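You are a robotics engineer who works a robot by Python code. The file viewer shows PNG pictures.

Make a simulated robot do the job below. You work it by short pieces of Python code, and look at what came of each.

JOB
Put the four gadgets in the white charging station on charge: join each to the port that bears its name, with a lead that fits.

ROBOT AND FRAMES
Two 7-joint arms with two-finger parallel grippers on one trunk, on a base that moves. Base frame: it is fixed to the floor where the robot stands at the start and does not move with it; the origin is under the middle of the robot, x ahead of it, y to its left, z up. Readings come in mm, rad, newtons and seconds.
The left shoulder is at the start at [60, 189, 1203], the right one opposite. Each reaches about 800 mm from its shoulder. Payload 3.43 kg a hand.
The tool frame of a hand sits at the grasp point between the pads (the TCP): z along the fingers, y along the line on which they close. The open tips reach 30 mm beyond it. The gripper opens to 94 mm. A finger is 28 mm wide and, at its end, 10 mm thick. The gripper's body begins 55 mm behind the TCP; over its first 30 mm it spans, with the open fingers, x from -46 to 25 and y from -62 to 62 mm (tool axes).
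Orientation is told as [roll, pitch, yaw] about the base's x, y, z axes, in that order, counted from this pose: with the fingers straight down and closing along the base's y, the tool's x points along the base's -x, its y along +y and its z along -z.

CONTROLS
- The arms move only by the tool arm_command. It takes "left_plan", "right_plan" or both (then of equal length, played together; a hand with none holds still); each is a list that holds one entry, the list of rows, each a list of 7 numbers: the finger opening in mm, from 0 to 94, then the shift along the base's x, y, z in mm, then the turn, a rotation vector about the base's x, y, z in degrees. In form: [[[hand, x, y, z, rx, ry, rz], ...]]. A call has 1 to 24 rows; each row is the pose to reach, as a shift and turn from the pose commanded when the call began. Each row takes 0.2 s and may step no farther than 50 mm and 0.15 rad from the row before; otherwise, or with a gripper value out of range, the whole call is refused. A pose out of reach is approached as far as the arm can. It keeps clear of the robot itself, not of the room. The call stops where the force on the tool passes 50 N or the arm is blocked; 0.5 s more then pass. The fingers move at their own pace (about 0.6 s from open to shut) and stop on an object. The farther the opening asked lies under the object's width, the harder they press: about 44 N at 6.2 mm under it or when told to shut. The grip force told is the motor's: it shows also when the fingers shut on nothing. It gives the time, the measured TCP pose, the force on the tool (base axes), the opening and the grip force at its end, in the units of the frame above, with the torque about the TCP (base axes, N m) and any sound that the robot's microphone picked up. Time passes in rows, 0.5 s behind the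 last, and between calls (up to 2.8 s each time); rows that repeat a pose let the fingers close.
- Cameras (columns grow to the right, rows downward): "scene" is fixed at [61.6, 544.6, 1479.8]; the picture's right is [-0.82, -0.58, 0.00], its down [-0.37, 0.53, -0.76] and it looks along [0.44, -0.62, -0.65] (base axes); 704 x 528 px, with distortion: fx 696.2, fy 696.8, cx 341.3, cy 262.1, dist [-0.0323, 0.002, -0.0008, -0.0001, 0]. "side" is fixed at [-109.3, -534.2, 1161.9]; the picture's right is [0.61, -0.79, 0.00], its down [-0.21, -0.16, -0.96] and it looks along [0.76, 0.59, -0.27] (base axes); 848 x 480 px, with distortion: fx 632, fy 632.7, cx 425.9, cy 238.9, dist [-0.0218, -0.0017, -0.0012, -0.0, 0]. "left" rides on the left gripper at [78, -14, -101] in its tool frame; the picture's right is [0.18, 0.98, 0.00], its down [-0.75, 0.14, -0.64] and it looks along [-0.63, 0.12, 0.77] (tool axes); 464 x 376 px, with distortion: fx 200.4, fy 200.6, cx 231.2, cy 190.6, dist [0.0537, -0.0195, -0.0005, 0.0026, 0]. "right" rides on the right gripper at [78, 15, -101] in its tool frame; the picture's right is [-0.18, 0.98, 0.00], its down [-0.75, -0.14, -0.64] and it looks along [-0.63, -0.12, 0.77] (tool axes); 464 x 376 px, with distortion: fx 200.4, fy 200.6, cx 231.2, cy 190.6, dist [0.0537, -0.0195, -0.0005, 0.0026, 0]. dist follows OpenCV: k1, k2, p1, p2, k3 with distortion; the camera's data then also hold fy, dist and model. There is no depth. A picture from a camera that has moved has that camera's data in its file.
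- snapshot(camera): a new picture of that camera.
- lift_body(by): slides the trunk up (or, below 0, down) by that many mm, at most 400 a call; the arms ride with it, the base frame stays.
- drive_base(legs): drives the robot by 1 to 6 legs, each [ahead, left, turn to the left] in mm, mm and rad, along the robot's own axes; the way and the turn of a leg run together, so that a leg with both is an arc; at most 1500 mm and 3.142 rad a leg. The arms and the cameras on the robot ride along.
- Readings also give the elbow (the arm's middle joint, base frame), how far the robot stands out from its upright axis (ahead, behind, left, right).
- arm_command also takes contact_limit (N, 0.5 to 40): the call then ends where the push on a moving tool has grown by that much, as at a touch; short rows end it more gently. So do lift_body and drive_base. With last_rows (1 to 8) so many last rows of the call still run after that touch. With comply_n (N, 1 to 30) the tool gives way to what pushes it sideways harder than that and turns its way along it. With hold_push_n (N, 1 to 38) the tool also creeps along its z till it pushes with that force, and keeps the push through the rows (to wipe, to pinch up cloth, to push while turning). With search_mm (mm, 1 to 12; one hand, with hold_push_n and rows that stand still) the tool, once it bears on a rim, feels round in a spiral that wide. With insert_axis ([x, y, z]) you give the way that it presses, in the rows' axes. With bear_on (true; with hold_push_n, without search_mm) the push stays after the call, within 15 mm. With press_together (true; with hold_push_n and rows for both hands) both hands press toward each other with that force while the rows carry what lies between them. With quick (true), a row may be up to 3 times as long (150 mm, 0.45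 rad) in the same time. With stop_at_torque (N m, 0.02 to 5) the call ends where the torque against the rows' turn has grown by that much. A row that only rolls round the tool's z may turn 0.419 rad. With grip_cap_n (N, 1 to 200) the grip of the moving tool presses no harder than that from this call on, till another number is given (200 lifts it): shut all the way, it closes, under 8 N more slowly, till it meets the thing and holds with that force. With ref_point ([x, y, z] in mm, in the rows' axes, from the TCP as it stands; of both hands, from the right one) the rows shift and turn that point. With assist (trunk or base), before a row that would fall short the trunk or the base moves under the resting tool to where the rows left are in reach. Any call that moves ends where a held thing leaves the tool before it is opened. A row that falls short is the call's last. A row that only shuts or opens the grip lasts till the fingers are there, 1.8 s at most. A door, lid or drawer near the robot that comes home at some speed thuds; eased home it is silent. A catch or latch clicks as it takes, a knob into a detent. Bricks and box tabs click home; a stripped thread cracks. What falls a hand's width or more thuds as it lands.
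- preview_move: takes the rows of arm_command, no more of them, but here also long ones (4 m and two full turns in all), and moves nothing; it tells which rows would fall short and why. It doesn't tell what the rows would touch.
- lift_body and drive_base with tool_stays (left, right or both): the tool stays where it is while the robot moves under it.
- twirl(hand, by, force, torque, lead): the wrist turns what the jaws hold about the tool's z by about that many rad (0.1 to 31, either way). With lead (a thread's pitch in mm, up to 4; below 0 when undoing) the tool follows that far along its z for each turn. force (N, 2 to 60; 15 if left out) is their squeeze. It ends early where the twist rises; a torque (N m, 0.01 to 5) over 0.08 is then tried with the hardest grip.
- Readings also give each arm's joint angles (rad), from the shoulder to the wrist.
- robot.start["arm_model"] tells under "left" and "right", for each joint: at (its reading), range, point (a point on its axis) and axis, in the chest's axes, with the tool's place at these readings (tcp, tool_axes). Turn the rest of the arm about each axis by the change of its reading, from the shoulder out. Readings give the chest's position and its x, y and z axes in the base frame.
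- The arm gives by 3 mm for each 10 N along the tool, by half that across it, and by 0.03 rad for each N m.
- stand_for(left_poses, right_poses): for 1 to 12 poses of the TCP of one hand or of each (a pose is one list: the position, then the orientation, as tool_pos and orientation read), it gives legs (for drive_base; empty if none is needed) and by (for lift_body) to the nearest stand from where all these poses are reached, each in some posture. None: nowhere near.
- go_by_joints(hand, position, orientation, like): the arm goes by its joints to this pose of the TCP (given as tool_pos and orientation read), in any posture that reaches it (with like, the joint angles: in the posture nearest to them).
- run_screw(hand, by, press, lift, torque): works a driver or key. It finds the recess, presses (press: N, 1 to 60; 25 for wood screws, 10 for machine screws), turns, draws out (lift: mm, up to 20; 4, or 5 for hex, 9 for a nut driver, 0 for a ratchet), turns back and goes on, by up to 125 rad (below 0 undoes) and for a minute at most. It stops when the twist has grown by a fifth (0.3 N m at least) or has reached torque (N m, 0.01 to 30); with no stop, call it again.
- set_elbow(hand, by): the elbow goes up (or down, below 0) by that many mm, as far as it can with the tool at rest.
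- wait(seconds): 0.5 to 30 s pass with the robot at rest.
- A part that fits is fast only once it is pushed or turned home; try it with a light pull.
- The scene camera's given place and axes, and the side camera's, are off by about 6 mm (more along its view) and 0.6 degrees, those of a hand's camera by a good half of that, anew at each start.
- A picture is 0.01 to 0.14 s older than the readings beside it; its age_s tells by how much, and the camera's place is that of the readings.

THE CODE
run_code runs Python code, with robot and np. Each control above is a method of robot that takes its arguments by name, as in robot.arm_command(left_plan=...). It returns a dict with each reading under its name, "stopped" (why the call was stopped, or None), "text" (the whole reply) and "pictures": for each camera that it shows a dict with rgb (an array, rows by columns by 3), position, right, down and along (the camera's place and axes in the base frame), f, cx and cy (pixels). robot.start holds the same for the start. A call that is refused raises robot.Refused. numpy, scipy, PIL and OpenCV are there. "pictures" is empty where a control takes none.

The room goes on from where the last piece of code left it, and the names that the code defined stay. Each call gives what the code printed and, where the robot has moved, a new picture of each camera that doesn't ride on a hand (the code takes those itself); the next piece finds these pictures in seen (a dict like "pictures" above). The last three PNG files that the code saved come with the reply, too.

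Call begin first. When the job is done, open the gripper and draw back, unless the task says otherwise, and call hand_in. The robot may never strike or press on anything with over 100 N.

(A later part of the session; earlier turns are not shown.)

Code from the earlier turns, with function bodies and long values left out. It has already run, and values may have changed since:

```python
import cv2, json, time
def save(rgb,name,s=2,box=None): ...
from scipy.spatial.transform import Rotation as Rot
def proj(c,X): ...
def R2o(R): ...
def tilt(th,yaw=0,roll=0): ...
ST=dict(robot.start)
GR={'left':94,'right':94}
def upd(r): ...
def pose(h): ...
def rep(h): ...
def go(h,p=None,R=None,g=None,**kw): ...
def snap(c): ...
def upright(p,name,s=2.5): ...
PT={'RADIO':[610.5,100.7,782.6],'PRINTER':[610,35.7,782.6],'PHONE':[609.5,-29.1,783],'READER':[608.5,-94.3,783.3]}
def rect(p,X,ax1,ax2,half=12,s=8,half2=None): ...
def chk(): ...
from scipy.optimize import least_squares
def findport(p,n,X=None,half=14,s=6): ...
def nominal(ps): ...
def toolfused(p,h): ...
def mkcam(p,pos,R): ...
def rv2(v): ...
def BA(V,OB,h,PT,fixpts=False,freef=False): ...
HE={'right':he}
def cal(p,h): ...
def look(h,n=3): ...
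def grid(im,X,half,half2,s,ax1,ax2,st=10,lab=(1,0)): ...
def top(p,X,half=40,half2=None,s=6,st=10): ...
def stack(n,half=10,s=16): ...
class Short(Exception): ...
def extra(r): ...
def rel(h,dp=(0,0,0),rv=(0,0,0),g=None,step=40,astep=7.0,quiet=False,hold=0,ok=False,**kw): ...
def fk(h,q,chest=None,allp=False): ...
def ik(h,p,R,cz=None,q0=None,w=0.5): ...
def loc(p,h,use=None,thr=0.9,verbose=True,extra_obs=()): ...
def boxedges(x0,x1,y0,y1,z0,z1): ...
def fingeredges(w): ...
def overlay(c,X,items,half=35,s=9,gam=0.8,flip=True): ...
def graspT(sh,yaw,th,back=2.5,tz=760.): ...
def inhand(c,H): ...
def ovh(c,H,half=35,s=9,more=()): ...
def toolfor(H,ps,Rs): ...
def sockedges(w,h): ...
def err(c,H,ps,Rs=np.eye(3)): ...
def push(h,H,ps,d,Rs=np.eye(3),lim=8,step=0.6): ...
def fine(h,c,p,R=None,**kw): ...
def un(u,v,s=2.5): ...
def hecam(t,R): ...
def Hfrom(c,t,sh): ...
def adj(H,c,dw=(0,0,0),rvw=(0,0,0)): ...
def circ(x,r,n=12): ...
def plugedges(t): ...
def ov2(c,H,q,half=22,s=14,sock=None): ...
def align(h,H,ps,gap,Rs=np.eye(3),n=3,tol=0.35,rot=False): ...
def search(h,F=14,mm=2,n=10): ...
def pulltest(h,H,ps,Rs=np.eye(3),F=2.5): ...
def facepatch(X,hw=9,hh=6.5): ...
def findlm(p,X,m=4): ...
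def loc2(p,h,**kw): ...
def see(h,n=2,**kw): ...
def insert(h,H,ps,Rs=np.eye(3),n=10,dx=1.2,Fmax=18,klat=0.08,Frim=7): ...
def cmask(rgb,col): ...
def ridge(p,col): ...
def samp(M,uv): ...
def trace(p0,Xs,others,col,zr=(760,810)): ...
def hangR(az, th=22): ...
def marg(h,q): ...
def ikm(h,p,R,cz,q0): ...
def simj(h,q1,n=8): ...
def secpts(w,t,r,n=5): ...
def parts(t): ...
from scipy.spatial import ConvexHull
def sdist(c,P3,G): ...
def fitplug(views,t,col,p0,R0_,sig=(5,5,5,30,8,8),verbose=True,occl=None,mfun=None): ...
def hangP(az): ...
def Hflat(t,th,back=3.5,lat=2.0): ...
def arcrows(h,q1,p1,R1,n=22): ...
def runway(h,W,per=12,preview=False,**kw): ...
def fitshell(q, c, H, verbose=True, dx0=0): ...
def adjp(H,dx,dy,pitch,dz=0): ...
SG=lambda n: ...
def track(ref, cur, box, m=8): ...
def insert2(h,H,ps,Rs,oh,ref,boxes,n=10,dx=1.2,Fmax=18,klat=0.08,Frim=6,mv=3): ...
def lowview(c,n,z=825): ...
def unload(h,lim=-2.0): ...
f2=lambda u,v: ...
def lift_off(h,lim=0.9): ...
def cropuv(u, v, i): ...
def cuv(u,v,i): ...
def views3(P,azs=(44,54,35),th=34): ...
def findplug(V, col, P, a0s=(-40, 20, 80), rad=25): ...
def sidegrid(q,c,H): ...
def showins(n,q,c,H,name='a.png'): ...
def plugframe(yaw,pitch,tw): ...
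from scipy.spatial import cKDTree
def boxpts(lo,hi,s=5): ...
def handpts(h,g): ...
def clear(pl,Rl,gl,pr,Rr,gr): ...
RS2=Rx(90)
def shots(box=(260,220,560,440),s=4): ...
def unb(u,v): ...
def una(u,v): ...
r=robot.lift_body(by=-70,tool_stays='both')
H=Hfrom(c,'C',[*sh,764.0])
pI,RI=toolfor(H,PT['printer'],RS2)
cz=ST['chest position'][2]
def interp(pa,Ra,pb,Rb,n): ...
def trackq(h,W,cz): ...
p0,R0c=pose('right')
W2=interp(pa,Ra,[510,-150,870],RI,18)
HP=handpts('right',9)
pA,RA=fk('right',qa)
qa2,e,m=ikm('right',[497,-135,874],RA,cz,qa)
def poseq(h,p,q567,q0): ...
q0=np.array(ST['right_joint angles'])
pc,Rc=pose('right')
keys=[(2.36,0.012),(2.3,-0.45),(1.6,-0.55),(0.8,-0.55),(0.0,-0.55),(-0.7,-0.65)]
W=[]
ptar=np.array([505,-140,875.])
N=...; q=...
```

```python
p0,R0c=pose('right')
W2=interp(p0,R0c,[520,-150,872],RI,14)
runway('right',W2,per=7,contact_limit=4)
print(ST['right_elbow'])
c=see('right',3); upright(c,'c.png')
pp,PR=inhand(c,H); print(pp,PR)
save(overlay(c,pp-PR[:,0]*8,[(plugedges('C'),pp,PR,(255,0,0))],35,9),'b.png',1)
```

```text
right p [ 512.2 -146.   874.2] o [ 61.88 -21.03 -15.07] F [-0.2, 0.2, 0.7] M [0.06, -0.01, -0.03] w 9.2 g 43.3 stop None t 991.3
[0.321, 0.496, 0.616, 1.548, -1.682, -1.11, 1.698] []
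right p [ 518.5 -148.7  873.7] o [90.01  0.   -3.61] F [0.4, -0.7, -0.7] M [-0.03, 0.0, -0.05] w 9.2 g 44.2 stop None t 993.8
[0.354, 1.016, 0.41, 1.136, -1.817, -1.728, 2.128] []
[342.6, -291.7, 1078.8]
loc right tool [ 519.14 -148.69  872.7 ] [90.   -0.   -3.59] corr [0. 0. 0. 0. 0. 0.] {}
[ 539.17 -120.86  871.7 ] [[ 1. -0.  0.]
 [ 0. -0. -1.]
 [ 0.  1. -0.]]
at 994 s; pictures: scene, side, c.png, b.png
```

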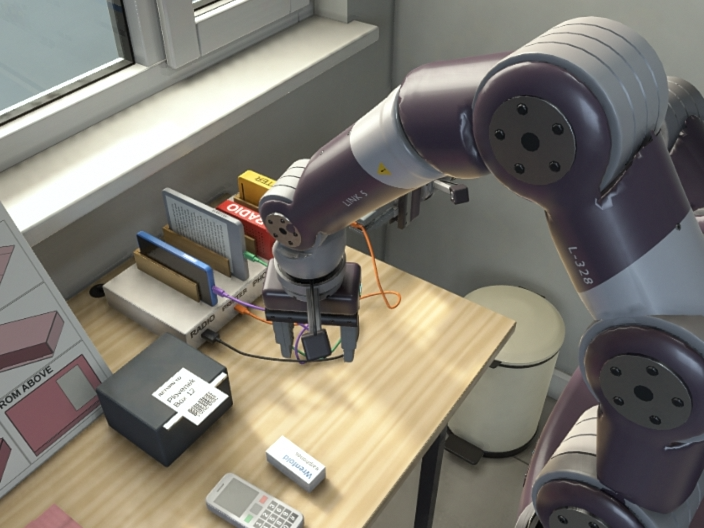

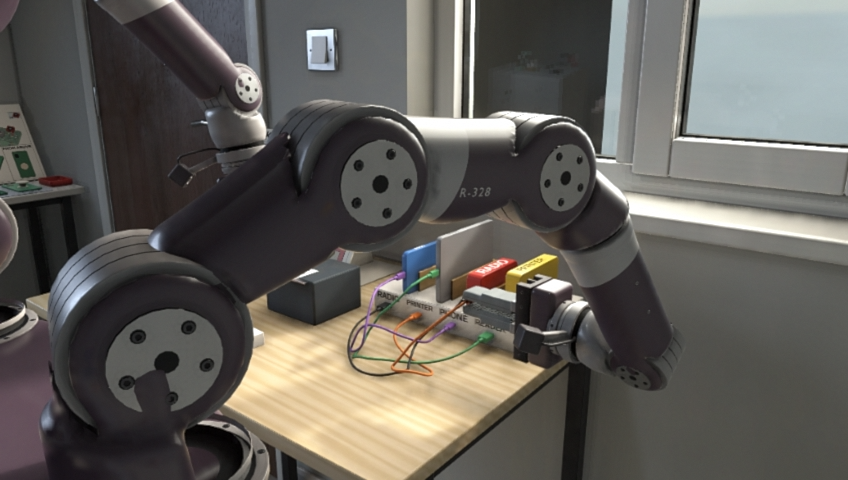

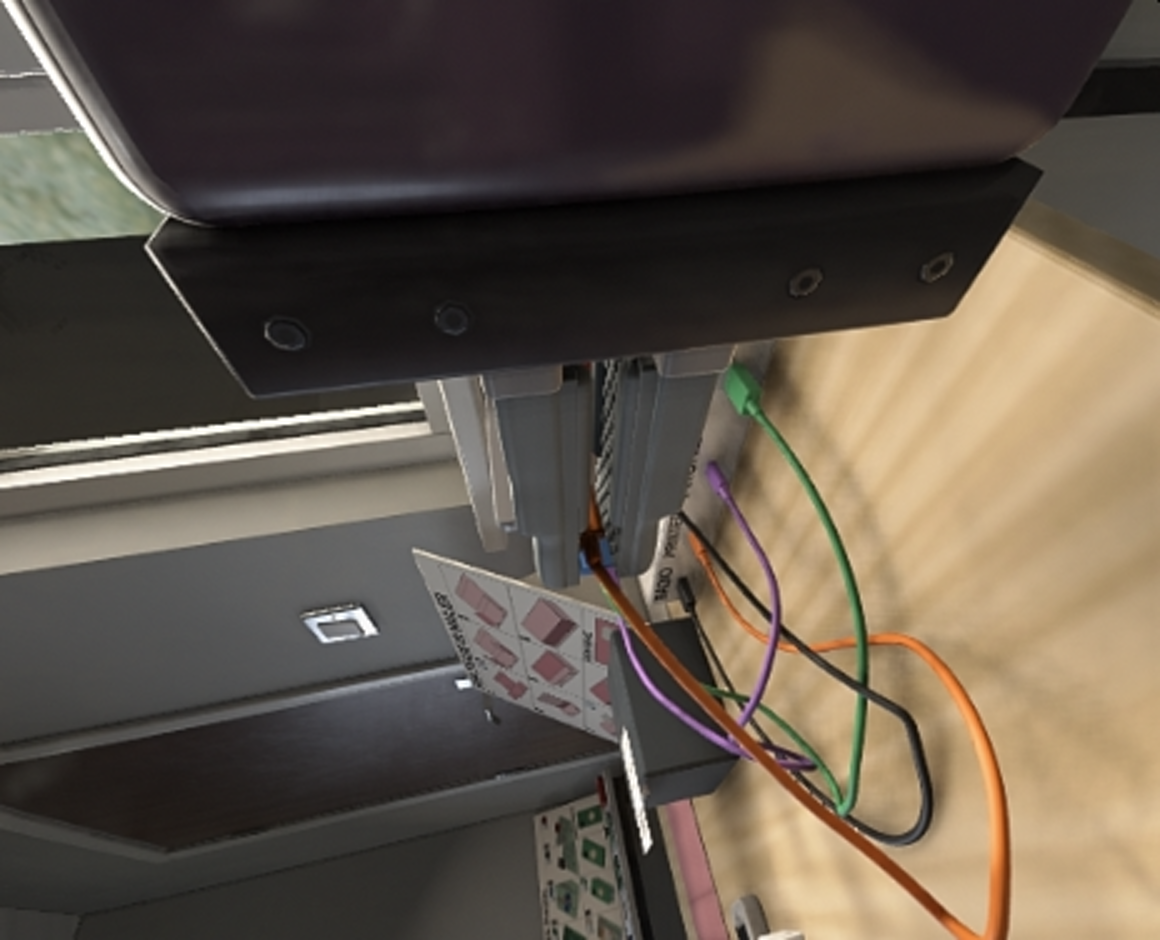

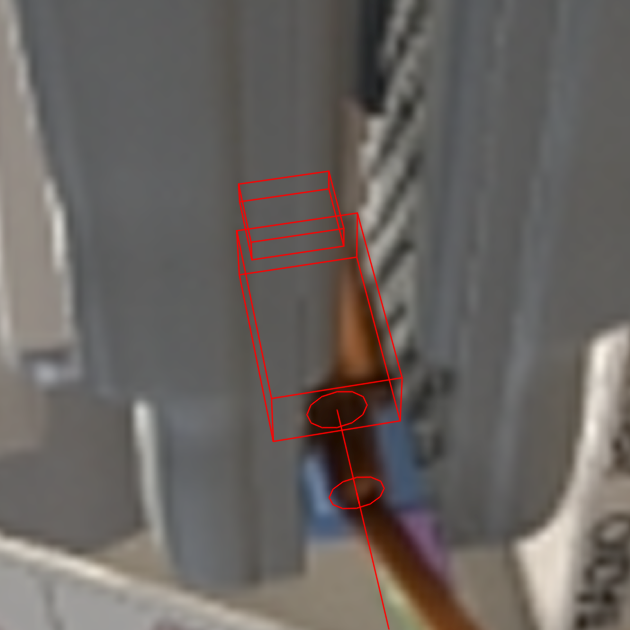

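```python
HPL=handpts('left',70)[::3]
OBST=[((626,68,803),(760,84,875)),((626,2,803),(760,18,909)),((626,-72,803),(720,-40,863)),((626,-137,803),(740,-108,878)),((624,-165,761),(770,150,803)),((500,167,761),(620,300,835)),((520,-70,761),(626,100,860)),((430,-120,761),(624,130,815))]
def boxd(X,lo,hi):
    d=np.maximum(np.maximum(np.array(lo)-X,X-np.array(hi)),0); return np.linalg.norm(d,axis=1).min()
def evalleft(p,R,tgt,rp,rR,g=70):
    cp=p+R@HE['left'][0]; CR=R@HE['left'][1]; v=CR.T@(tgt-cp); uv=v[:2]/v[2]*200.4+[231.2,190.6]
    dt=R.T@(tgt-cp); c0=HE['left'][0]
    # body occlusion, finger occlusion
    ang=np.degrees(np.arctan2(-dt[0],dt[2]))
    occ=False
    for t in np.linspace(0,1,60):
        X=c0+dt*t
        if -20<X[0]<20 and -55<X[2]<36 and g/2-6<abs(X[1])<g/2+22: occ=True
    X=p+HPL@R.T
    cl=min(boxd(X,*b) for b in OBST); cr_=cKDTree(rp+HP[::3]@rR.T).query(X)[0].min()
    return cp,uv,ang,occ,cl,cr_
rng=np.random.default_rng(0)
def searchleft(tgt,rp,rR,want,n=6000,top_=6):
    want=np.array(want,float); want/=np.linalg.norm(want); out=[]
    for i in range(n):
        th=rng.uniform(5,65); yw=rng.uniform(-110,-20); ro=rng.uniform(-20,20); R=tilt(th,yw,ro)
        d=want+rng.normal(0,0.1,3); d/=np.linalg.norm(d); dist=rng.uniform(120,260)
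        cp=tgt-d*dist; p=cp-R@HE['left'][0]
        v=(R@HE['left'][1]).T@d
        if v[2]<0.7: continue
        dt=R.T@d
        if np.degrees(np.arctan2(-dt[0],dt[2]))>41: continue
        cp,uv,ang,occ,cl,cr_=evalleft(p,R,tgt,rp,rR)
        if occ or cl<18 or cr_<25: continue
        out.append((dist*(1+0.3*(1-v[2]))+100*np.linalg.norm(d-want),p,(th,yw,ro),dist,d,uv,cl,cr_))
    out.sort(key=lambda x:x[0]); res=[]
    for o in out[:60]:
        q,e,m=ikm('left',o[1],tilt(*o[2]),cz,np.array(ST['left_joint angles']))
        if e<0.5 and m>0.08:
            res.append(o); print('p',o[1].round(),'t',np.round(o[2]),'dist %.0f'%o[3],'dir',o[4],'uv',o[5].round(),'cl %.0f %.0f'%o[6:8],q)
            if len(res)>=top_: break
    return res
tg=PT['printer']-[4,0,0]
print('side'); r1=searchleft(tg,pI-[8,0,0],RI,[0.35,-0.8,-0.45])
print('top'); r2=searchleft(tg,pI-[8,0,0],RI,[0.35,-0.3,-0.88])
print('rear'); r3=searchleft(tg,pI-[8,0,0],RI,[0.8,-0.35,-0.45])
```

```text
side
p [ 659. -120.  922.] t [ 59. -57.  -1.] dist 123 dir [ 0.33 -0.77 -0.54] uv [195.  -1.] cl 20 39 [-0.31  0.91  0.18  1.05  1.42  0.59 -1.78]
p [ 641. -115.  927.] t [ 60. -66.  -2.] dist 137 dir [ 0.31 -0.81 -0.5 ] uv [224.  16.] cl 22 44 [-0.27  0.91  0.18  1.05  1.38  0.77 -1.84]
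p [ 602. -140.  923.] t [ 52. -86.  12.] dist 135 dir [ 0.32 -0.75 -0.57] uv [266.  23.] cl 25 30 [-0.32  0.89  0.17  1.04  1.16  0.84 -2.02]
p [ 620. -112.  929.] t [ 59. -73.  12.] dist 149 dir [ 0.33 -0.81 -0.48] uv [222.  33.] cl 22 34 [-0.28  0.79  0.24  1.17  1.45  0.72 -2.19]
p [644. -98. 934.] t [ 65. -57. -11.] dist 145 dir [ 0.4  -0.78 -0.48] uv [236.  -3.] cl 18 58 [-0.24  0.84  0.23  1.14  1.61  0.75 -1.86]
p [ 639. -122.  935.] t [ 58. -68.  10.] dist 139 dir [ 0.28 -0.77 -0.57] uv [198.   1.] cl 26 41 [-0.31  0.85  0.2   1.09  1.37  0.65 -2.01]
top
p [ 673. -131.  924.] t [ 33. -39.   8.] dist 137 dir [ 0.37 -0.35 -0.86] uv [188.  -6.] cl 21 44 [-0.48  1.15 -0.05  0.64 -0.01  0.79 -0.24]
p [ 659. -136.  939.] t [ 35. -39.   8.] dist 152 dir [ 0.42 -0.29 -0.86] uv [210.  -9.] cl 37 39 [-0.5   1.03  0.01  0.77 -0.02  0.71 -0.21]
p [ 660. -131.  924.] t [ 34. -52.   5.] dist 145 dir [ 0.33 -0.49 -0.81] uv [198.  24.] cl 20 33 [-0.43  1.08  0.    0.74  0.27  0.76 -0.64]
p [ 658. -123.  932.] t [ 40. -40.   7.] dist 146 dir [ 0.45 -0.42 -0.79] uv [196.   6.] cl 28 43 [-0.47  0.9   0.11  0.94  0.1   0.49 -0.35]
p [ 649. -138.  943.] t [ 41. -38.  -9.] dist 154 dir [ 0.47 -0.32 -0.82] uv [283.  -5.] cl 30 39 [-0.42  0.92  0.09  0.91  0.51  0.59 -0.51]
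p [ 640. -153.  954.] t [ 31. -56.  10.] dist 173 dir [ 0.37 -0.29 -0.88] uv [232.  -9.] cl 52 31 [-0.5   1.04 -0.02  0.71  0.15  0.85 -0.58]
rear
p [ 642. -125.  926.] t [ 58. -24.   9.] dist 124 dir [ 0.77 -0.28 -0.57] uv [224.   3.] cl 27 38 [-0.56  0.73  0.28  1.25  1.06 -0.23 -1.1 ]
p [ 634. -106.  934.] t [ 61. -25.  19.] dist 136 dir [ 0.74 -0.44 -0.51] uv [161.   7.] cl 22 38 [-0.56  0.65  0.33  1.35  0.8  -0.38 -0.99]
p [626. -96. 926.] t [ 63. -26.  -2.] dist 141 dir [ 0.77 -0.46 -0.44] uv [215.  22.] cl 20 44 [-0.46  0.61  0.37  1.42 -0.01 -0.36  0.05]
p [ 622. -107.  927.] t [ 60. -30.  -2.] dist 146 dir [ 0.76 -0.43 -0.48] uv [235.  32.] cl 28 43 [-0.46  0.61  0.35  1.4  -0.28 -0.26  0.26]
p [ 606. -113.  920.] t [ 59. -30.  -2.] dist 154 dir [ 0.83 -0.37 -0.42] uv [252.  60.] cl 23 36 [-0.49  0.59  0.37  1.44 -0.18 -0.29  0.19]
p [621. -99. 927.] t [ 58. -23.  -8.] dist 151 dir [ 0.78 -0.37 -0.5 ] uv [238.  36.] cl 31 47 [-0.47  0.6   0.35  1.4  -0.07 -0.22  0.23]
at 994 s; pictures: none, as the robot has not moved
```

```python
go('right',pI-[32,0,0],RI,step=8,contact_limit=3)
print(ST['right_joint angles'])
def pathclear(pa,Ra,pb,Rb,n=10):
    rp,rR=pose('right'); o=[]
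    Wp=interp(pa,Ra,pb,Rb,n)
    for p,R in Wp:
        cp,uv,ang,occ,cl,cr_=evalleft(p,R,tg,rp,rR); o.append((cl,cr_))
    print('min clear',np.min(o,0).round(),'end uv',uv.round(),'ang %.0f'%ang,occ,'dist %.0f'%np.linalg.norm(cp-tg),'dir',(tg-cp)/np.linalg.norm(tg-cp)); return Wp
LS=(np.array([592,-90,932.]),tilt(52,-78,8)); LR=(np.array([598,-105,925.]),tilt(55,-32,0)); LT=(np.array([612,-125,935.]),tilt(30,-52,8))
Wp=pathclear(*pose('left'),*LS,n=14)
for q,e,m in trackq('left',Wp,cz)[::3]: print('   ',q,'%.3f %.2f'%(e,m))
runway('left',Wp,per=24,preview=True)
pathclear(*LS,*LT); pathclear(*LT,*LR);
for L_ in (LS,LT,LR): print(ikm('left',L_[0],L_[1],cz,np.array(ST['left_joint angles'])))
```

```text
right p [ 574.6 -150.2  842. ] o [89.95  0.   -4.13] F [-0.5, -0.1, -0.7] M [0.02, 0.01, -0.03] w 9.2 g 44.2 stop None t 996.9
[0.319, 1.325, 0.236, 0.82, -1.752, -1.742, 2.316]
min clear [35. 41.] end uv [256.  68.] ang 8 False dist 185 dir [ 0.37 -0.79 -0.48]
    [-0.1   0.06  0.41  1.86  0.3   0.71 -1.2 ] 0.000 0.25
    [-0.14  0.17  0.4   1.75  0.53  0.67 -1.4 ] 0.000 0.29
    [-0.18  0.29  0.38  1.62  0.77  0.67 -1.63] 0.000 0.29
    [-0.21  0.45  0.35  1.47  0.99  0.71 -1.83] 0.000 0.25
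    [-0.24  0.63  0.3   1.27  1.16  0.77 -1.98] 0.000 0.19
every row is in reach
min clear [32. 36.] end uv [237.  75.] ang 10 False dist 181 dir [ 0.52 -0.4  -0.75]
min clear [30. 36.] end uv [242.  66.] ang 8 False dist 170 dir [ 0.79 -0.41 -0.46]
(array([-0.25,  0.72,  0.25,  1.22,  1.21,  0.8 , -2.02]), np.float64(0.0019286341057457893), np.float64(0.16458611171749615))
(array([-0.48,  0.82,  0.12,  1.  ,  0.15,  0.67, -0.56]), np.float64(0.0031621351317102134), np.float64(0.2885573307077052))
(array([-0.48,  0.54,  0.36,  1.45,  2.77,  0.19, -2.82]), np.float64(0.000987003457397951), np.float64(0.0926953977432583))
at 997 s; pictures: scene, side
```

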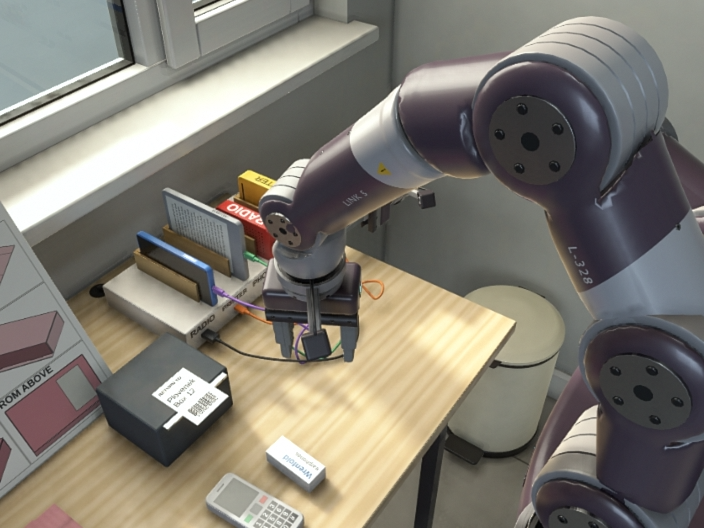

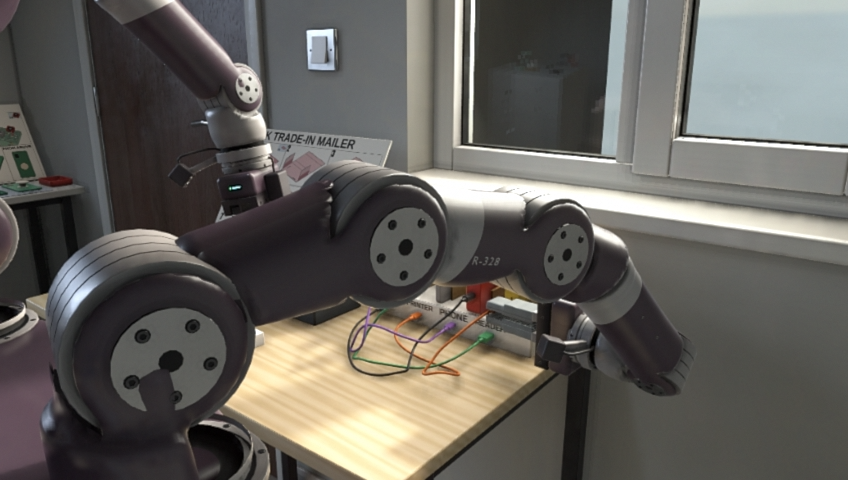

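```python
GR['left']=70
runway('left',Wp,per=7,contact_limit=4)
q1_=see('left',4); c=see('right',3); upright(q1_,'a.png')
def showp(q,c,H,ce=None,half=32,s=10):
    pq,PR=inhand(c,H); ce=(pq+PT['printer'])/2 if ce is None else ce
    return np.hstack([overlay(q,ce,it,half,s) for it in ([],[(plugedges('C'),pq,PR,(255,0,0)),(sockedges(8.6,2.8),PT['printer'],RS2,(0,255,255))])])
save(showp(q1_,c,H),'b.png',1); err(c,H,PT['printer'],RS2)
```

```text
left p [495.7  22.2 929.5] o [  2.41 -31.23 -71.16] F [0.2, -0.7, 0.0] M [-0.02, -0.03, 0.04] w 70.4 g 0.1 stop None t 1003.2
[-0.173, 0.255, 0.473, 1.566, 0.768, 0.674, -1.627] []
left p [594.6 -88.8 931.5] o [ 12.83 -51.39 -88.01] F [0.9, -0.5, 0.0] M [0.01, -0.02, 0.0] w 70.4 g 0.1 stop None t 1009.5
[-0.25, 0.632, 0.459, 1.07, 1.192, 0.805, -1.986] []
loc left tool [593.38 -89.28 932.25] [ 12.69 -51.45 -87.93] corr [-0.84 -0.52  0.22 -0.06  0.07 -0.04] {'printer': 0.01}
loc right tool [ 575.08 -150.04  841.43] [89.94  0.09 -4.14] corr [0. 0. 0. 0. 0. 0.] {}
tip-socket [-24.22  -0.04  -1.75] rot [-0.05  0.1  -0.32]
at 1010 s; pictures: scene, side, a.png, b.png
```

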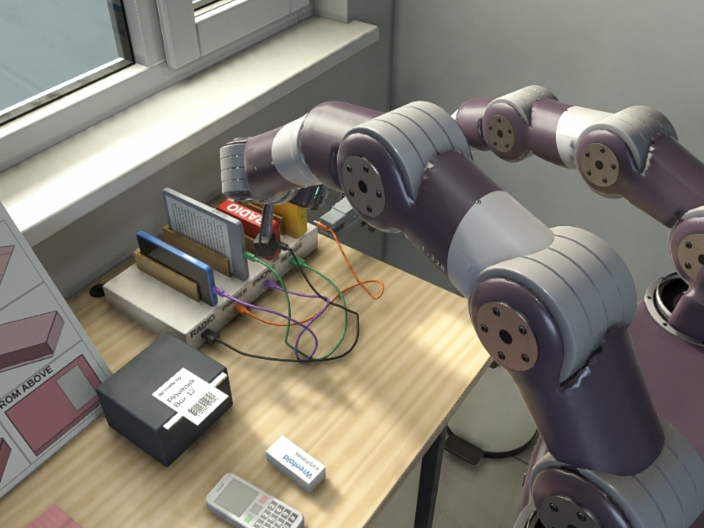

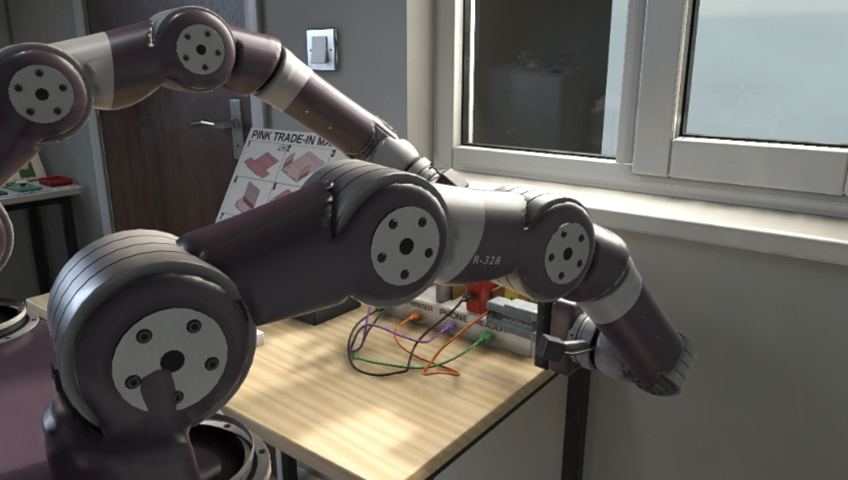

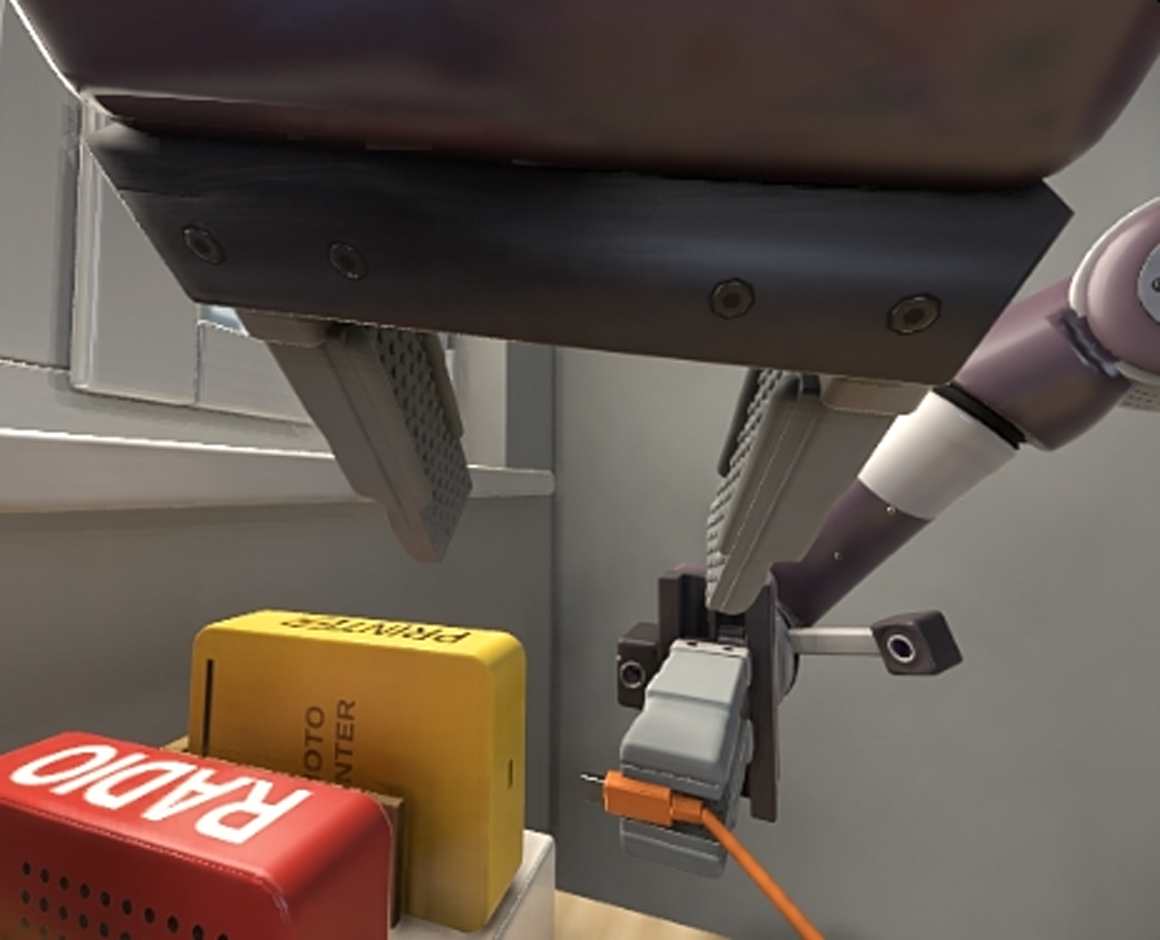

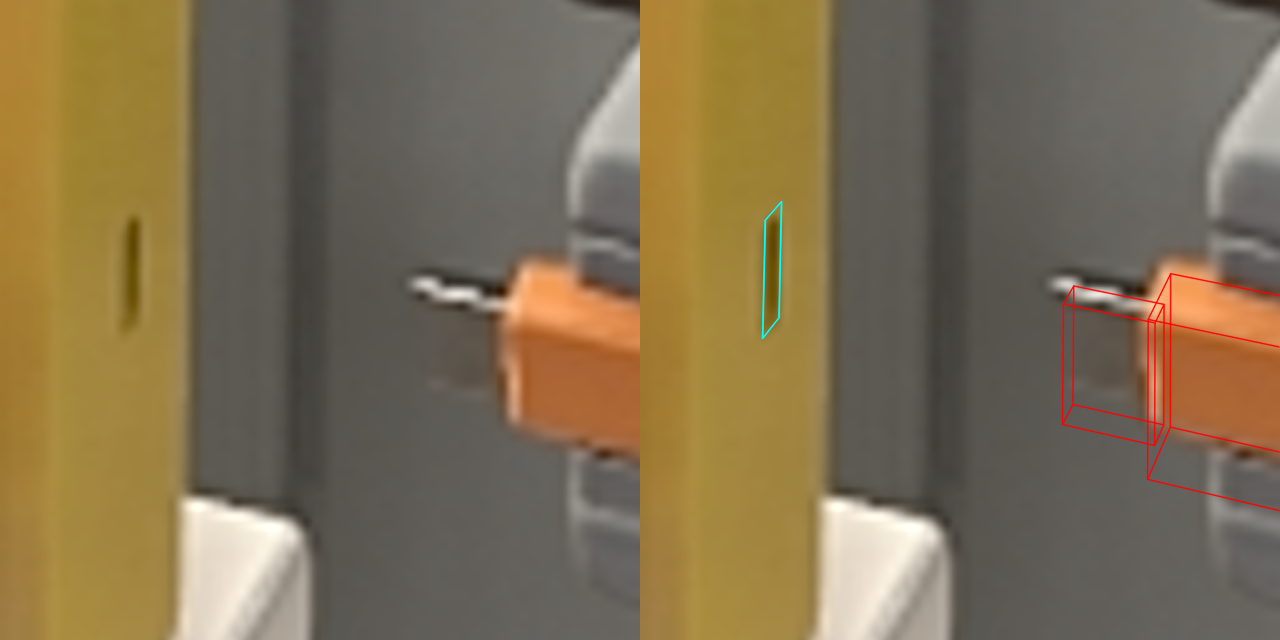

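```python
Wp=pathclear(*pose('left'),*LT,n=8); runway('left',Wp,per=8,contact_limit=4)
q2_=see('left',4)
LR=(np.array([575,-112,915.]),tilt(40,-28,0))
Wp=pathclear(*pose('left'),*LR,n=8)
for q,e,m in trackq('left',Wp,cz)[::2]: print('   ',q,'%.3f %.2f'%(e,m))
pq,PR=inhand(c,H)
save(np.vstack([showp(q,c,H,pq,40,8) for q in (q1_,q2_)]),'b.png',1); upright(q2_,'a.png')
```

```text
min clear [31. 36.] end uv [237.  75.] ang 10 False dist 181 dir [ 0.52 -0.4  -0.75]
left p [ 612.3 -124.5  935.2] o [  9.05 -29.51 -56.49] F [-0.2, 0.4, -0.1] M [-0.02, -0.03, 0.01] w 70.4 g 0.0 stop None t 1011.7
[-0.487, 0.829, 0.103, 1.028, 0.155, 0.656, -0.555] []
loc left tool [ 612.57 -125.14  935.37] [  9.   -29.46 -56.45] corr [ 0.08  0.09  0.01  0.01 -0.01  0.  ] {'printer': 0.0}
min clear [23. 25.] end uv [248. 117.] ang 19 False dist 194 dir [ 0.82 -0.28 -0.51]
    [-0.49  0.79  0.12  1.08  0.15  0.61 -0.5 ] 0.000 0.35
    [-0.5   0.72  0.16  1.19  0.14  0.48 -0.38] 0.000 0.48
    [-0.51  0.66  0.2   1.28  0.09  0.36 -0.22] 0.000 0.60
    [-0.53  0.62  0.24  1.36 -0.03  0.25  0.01] 0.000 0.69
at 1012 s; pictures: scene, side, b.png, a.png
```

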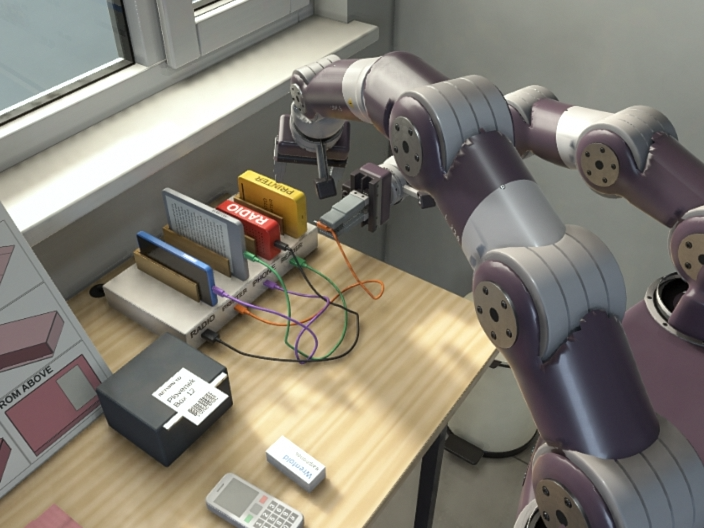

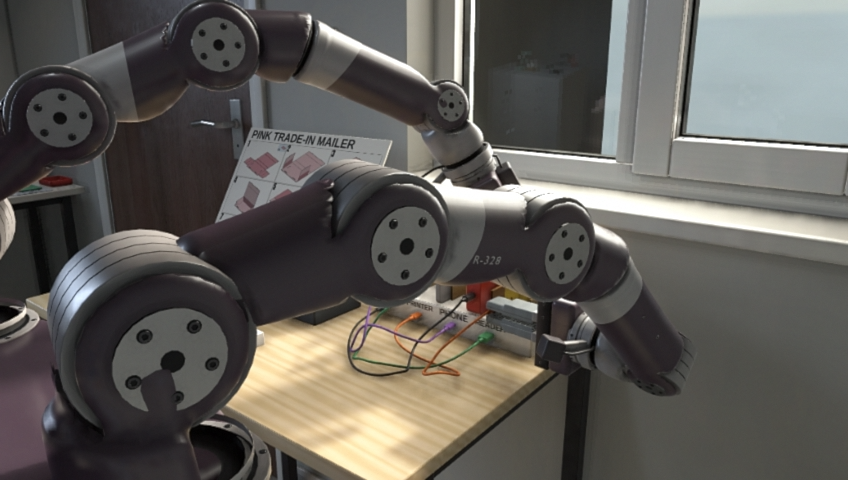

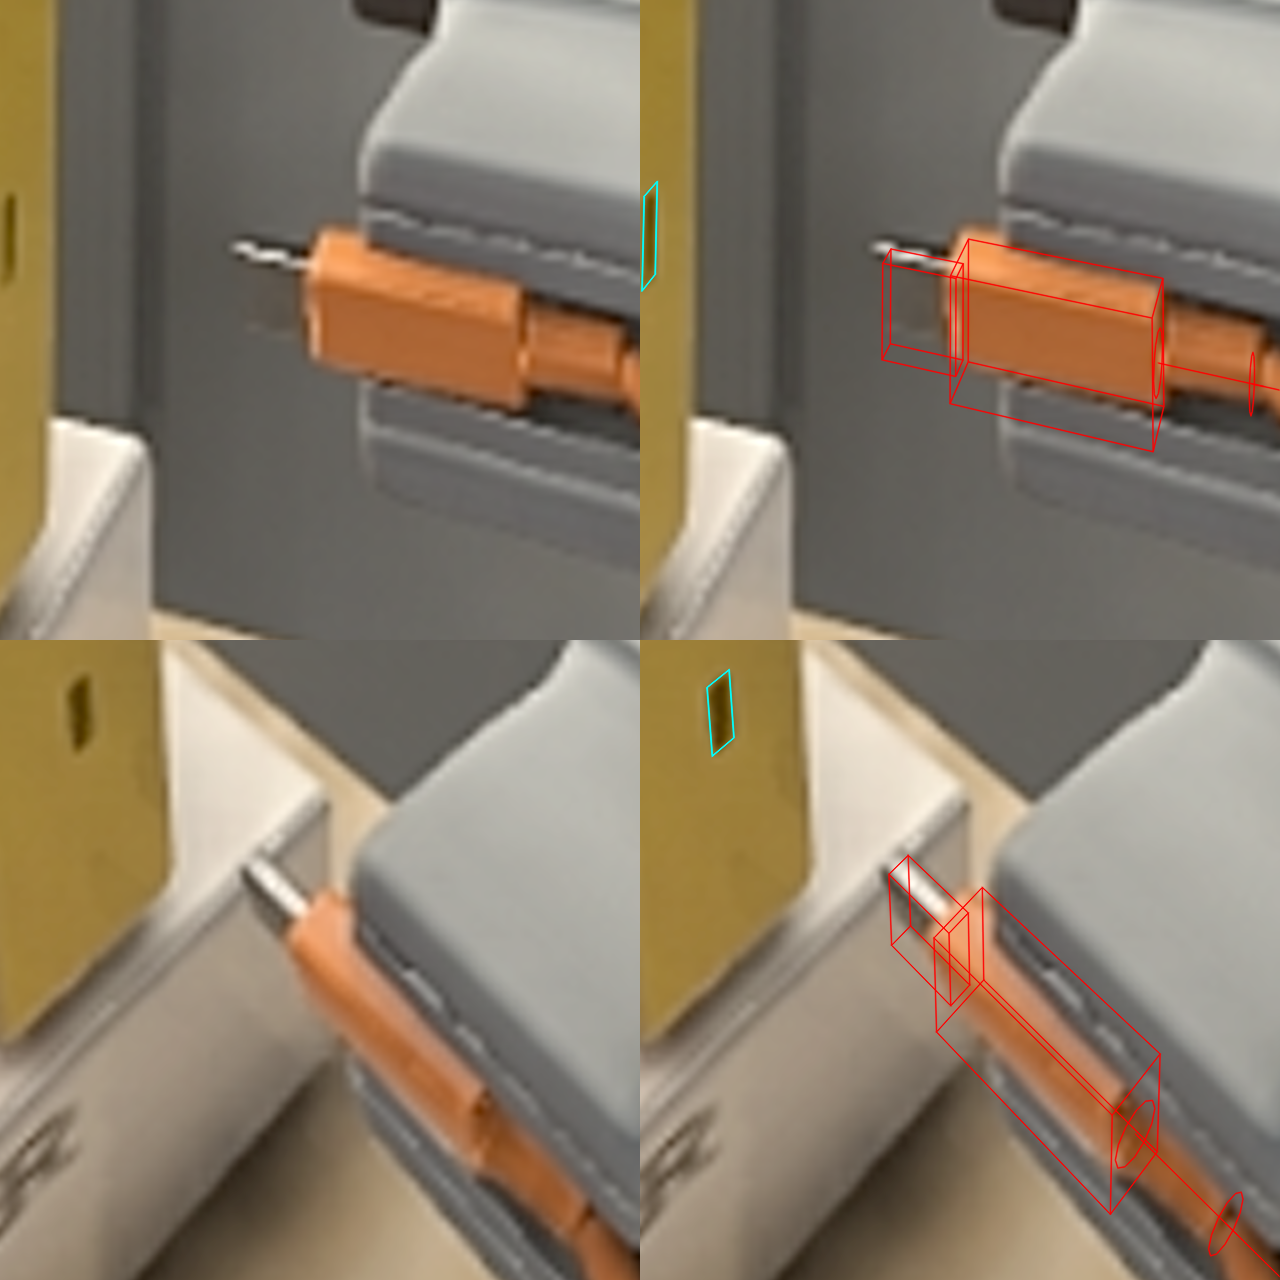

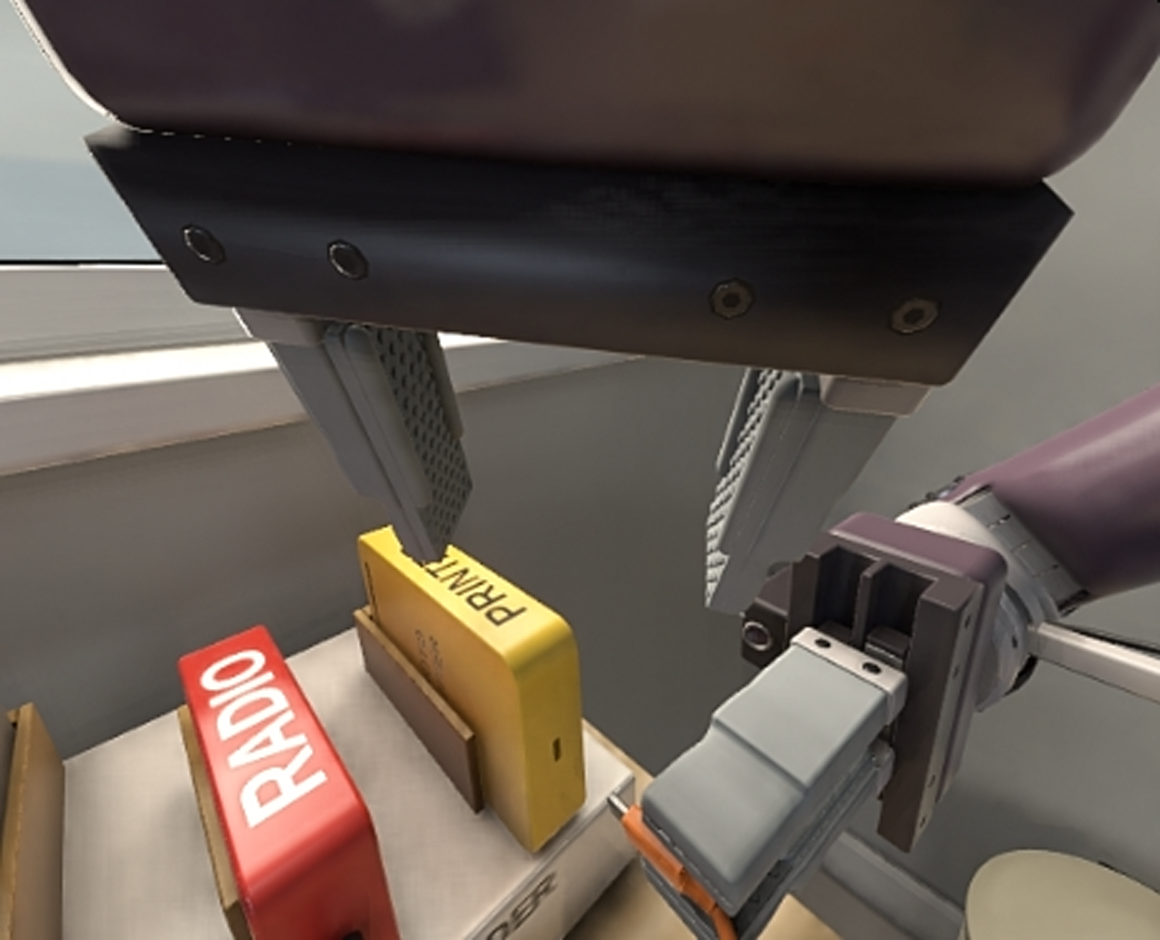

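```python
LR=(np.array([575,-108,920.]),tilt(40,-30,0))
Wp=pathclear(*pose('left'),*LR,n=8); runway('left',Wp,per=8,contact_limit=4)
q3_=see('left',4)
save(showp(q3_,c,H,pq,40,8),'b.png',1); upright(q3_,'a.png')
```

```text
min clear [26. 30.] end uv [246. 113.] ang 18 False dist 197 dir [ 0.79 -0.31 -0.53]
left p [ 574.1 -108.1  919.8] o [  0.17 -40.16 -30.02] F [0.1, -0.8, -0.3] M [0.03, -0.01, 0.02] w 70.4 g 0.0 stop None t 1013.8
[-0.527, 0.562, 0.284, 1.41, -0.03, 0.182, 0.031] []
loc left tool [ 573.7  -108.71  920.39] [  0.19 -40.07 -30.12] corr [ 0.16 -0.66  0.62  0.02  0.11 -0.12] {'printer': 0.12, 't6': 0.04, 't7': 0.06, 't8': 0.03, 't9': 0.02, 't10': 0.05, 't11': 0.09}
at 1014 s; pictures: scene, side, b.png, a.png
```

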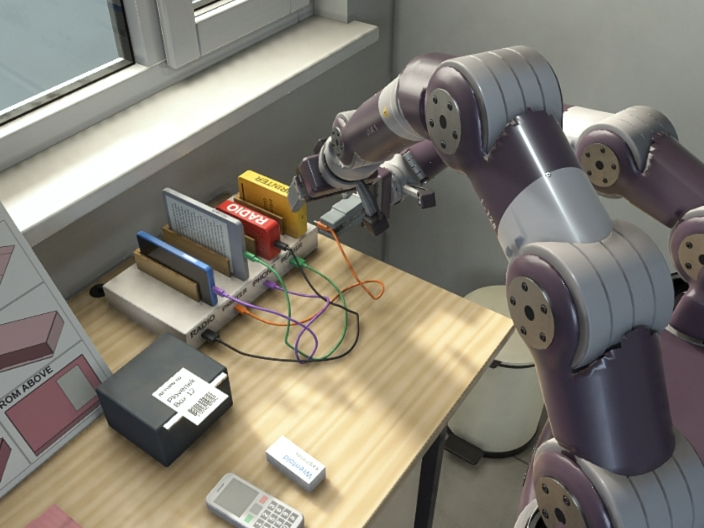

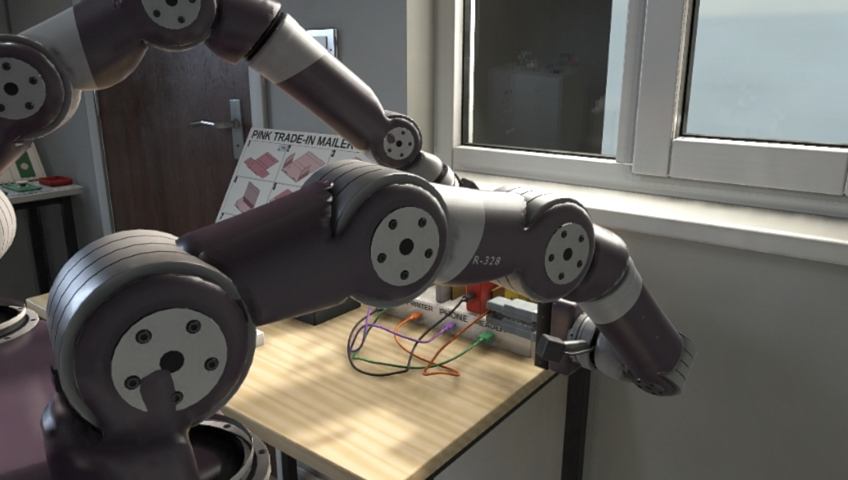

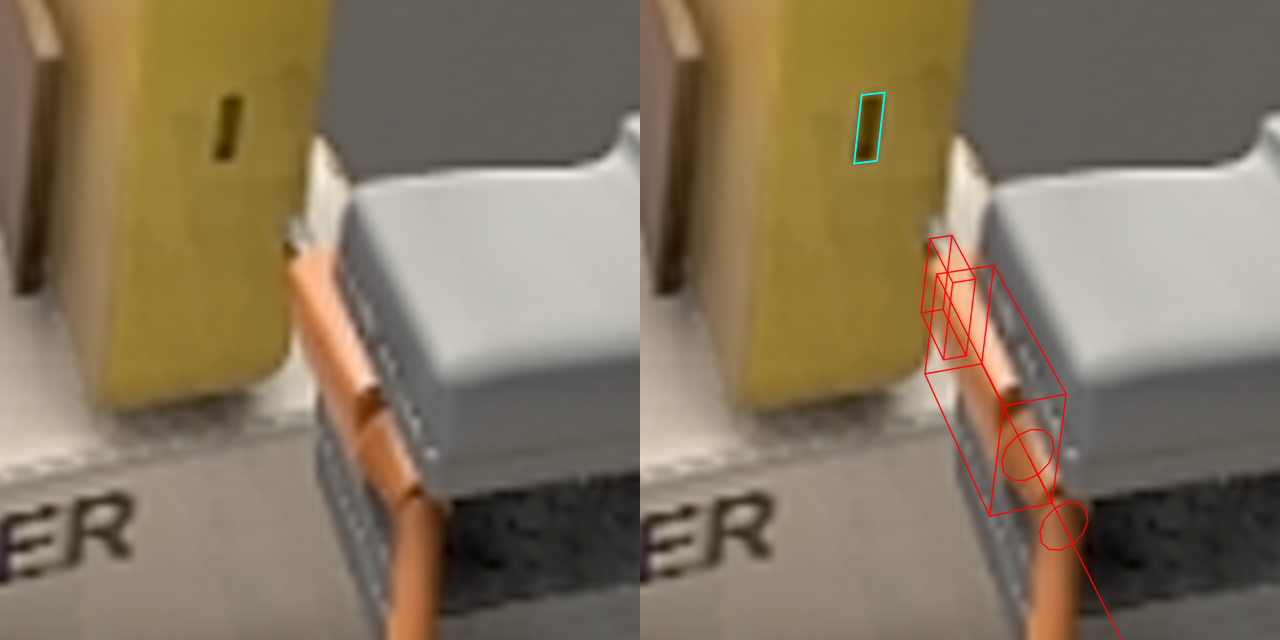

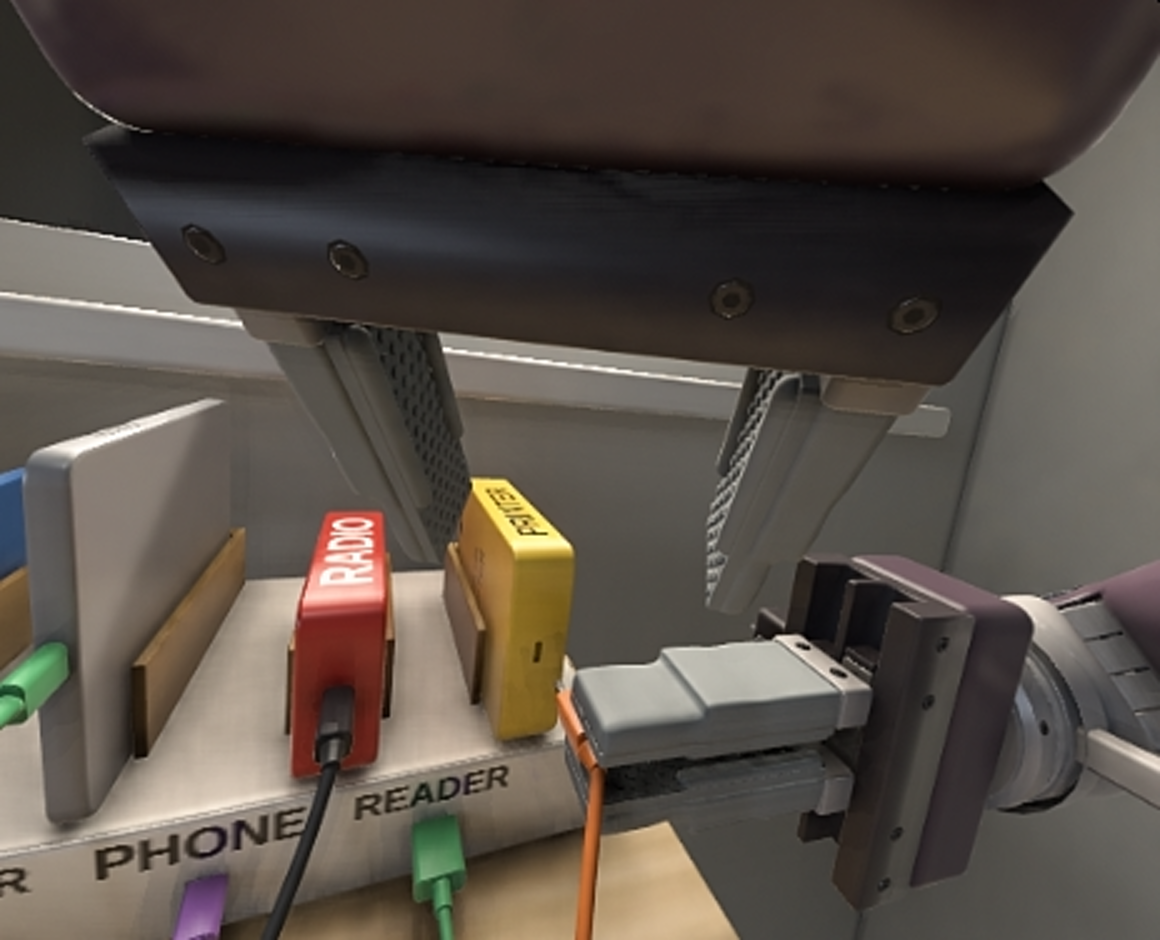

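```python
def omask(rgb):
    a=rgb.astype(np.float32); r,g,b=a[...,0],a[...,1],a[...,2]
    return (r-g)
PSo=parts('C')
def fingerbox(tp,TR,off):
    B=np.array([[x,y,z] for x in(-14,14) for y in(4.0,15) for z in(-10,30)],float); return tp+off+B@TR.T
def silh(q,p,R,col=(255,0,0),half=24,s=16,ce=None,shell=True):
    ce=p-R[:,0]*8 if ce is None else ce
    u,v=proj(q,ce); M=np.array([[s,0,-s*(u-half)],[0,s,-s*(v-half)]])
    im=cv2.warpAffine(q['rgb'],M,(2*half*s,2*half*s),flags=cv2.INTER_CUBIC); im=(255*(im/255.)**0.8).astype(np.uint8)
    sp=secpts(8.3,2.4,1.19); sh3=np.vstack([np.c_[np.full(len(sp),x),sp] for x in (0,7)])
    bs=secpts(10.7,6,2.0); rear=np.c_[np.full(len(bs),-18),bs]
    for P_ in PSo+[sh3,rear]:
        uv=proj(q,p+P_@R.T); hv=uv[ConvexHull(uv).vertices]; hv=(hv-[u-half,v-half])*s
        cv2.polylines(im,[np.round(hv*16).astype(np.int32)],True,col,1,cv2.LINE_AA,4)
    return np.ascontiguousarray(im[::-1,::-1])
def fitocc(views,p0,R0_,tp,TR,sig=(3,3,3,20,4,4)):
    data=[]
    for q in views:
        uv=proj(q,p0+np.vstack(PSo)@R0_.T); lo=np.floor(uv.min(0)-5).astype(int); hi=np.ceil(uv.max(0)+5).astype(int)
        G=np.mgrid[max(lo[0],0):min(hi[0],463),max(lo[1],0):min(hi[1],375)].reshape(2,-1).T
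        a=q['rgb'].astype(float)[G[:,1],G[:,0]]; m=np.clip(((a[:,0]-a[:,1])/(a[:,0]+20)-0.04)/0.28,0,1)
        yel=(a[:,1]-a[:,2]>45)&(a[:,0]-a[:,1]<38)
        m[yel]=0
        G=G.astype(float); df=sdist(q,fingerbox(tp,TR,np.array([0,0,1.5])),G)
        w=np.where(df>1.5,1.,0.); 
        j=proj(q,p0+R0_@[-26,0,0]); ax=proj(q,p0)-j; ax/=np.linalg.norm(ax); w*=np.clip(((G-j)@ax)/2-0.5,0,1)
        data.append((q,G,m,w))
    def f(x):
        R=R0_@rv2(x[3:6]); p=p0+x[:3]; r=[]
        for i,(q,G,m,w) in enumerate(data):
            d=np.min([sdist(q,p+P_@R.T,G+x[7+2*i:9+2*i]) for P_ in PSo],0)-x[6]
            r.append(w*(1/(1+np.exp(np.clip(d/0.45,-30,30)))-m)/0.35)
        return np.concatenate(r+[x[:6]/np.array(sig),[x[6]/0.3],x[7:]/0.2])
    s=least_squares(f,np.zeros(7+2*len(views)),loss='soft_l1',x_scale='jac')
    print('dp',s.x[:3],'drot(plug axes)',s.x[3:6],'grow %.2f'%s.x[6],s.x[7:],'cost %.0f'%s.cost)
    return p0+s.x[:3],R0_@rv2(s.x[3:6])
VV=[q1_,q2_,q3_]
pf,Rf=fitocc(VV,pq+[0,0,2],PR,*c['tool']); print(pf-pq)
save(np.hstack([silh(q,pf,Rf,half=24,s=11) for q in VV]),'a.png',1)
save(np.hstack([silh(q,pf+[0,0,100],Rf,half=24,s=11,ce=pf-Rf[:,0]*8) for q in VV]),'b.png',1)
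```

```text
dp [ 0.   -0.22  0.04] drot(plug axes) [-22.5   -0.65   1.35] grow 1.17 [-0.07 -0.07 -0.06  0.15  0.17 -0.02] cost 332
[ 0.   -0.22  2.04]
at 1014 s; pictures: a.png, b.png
```

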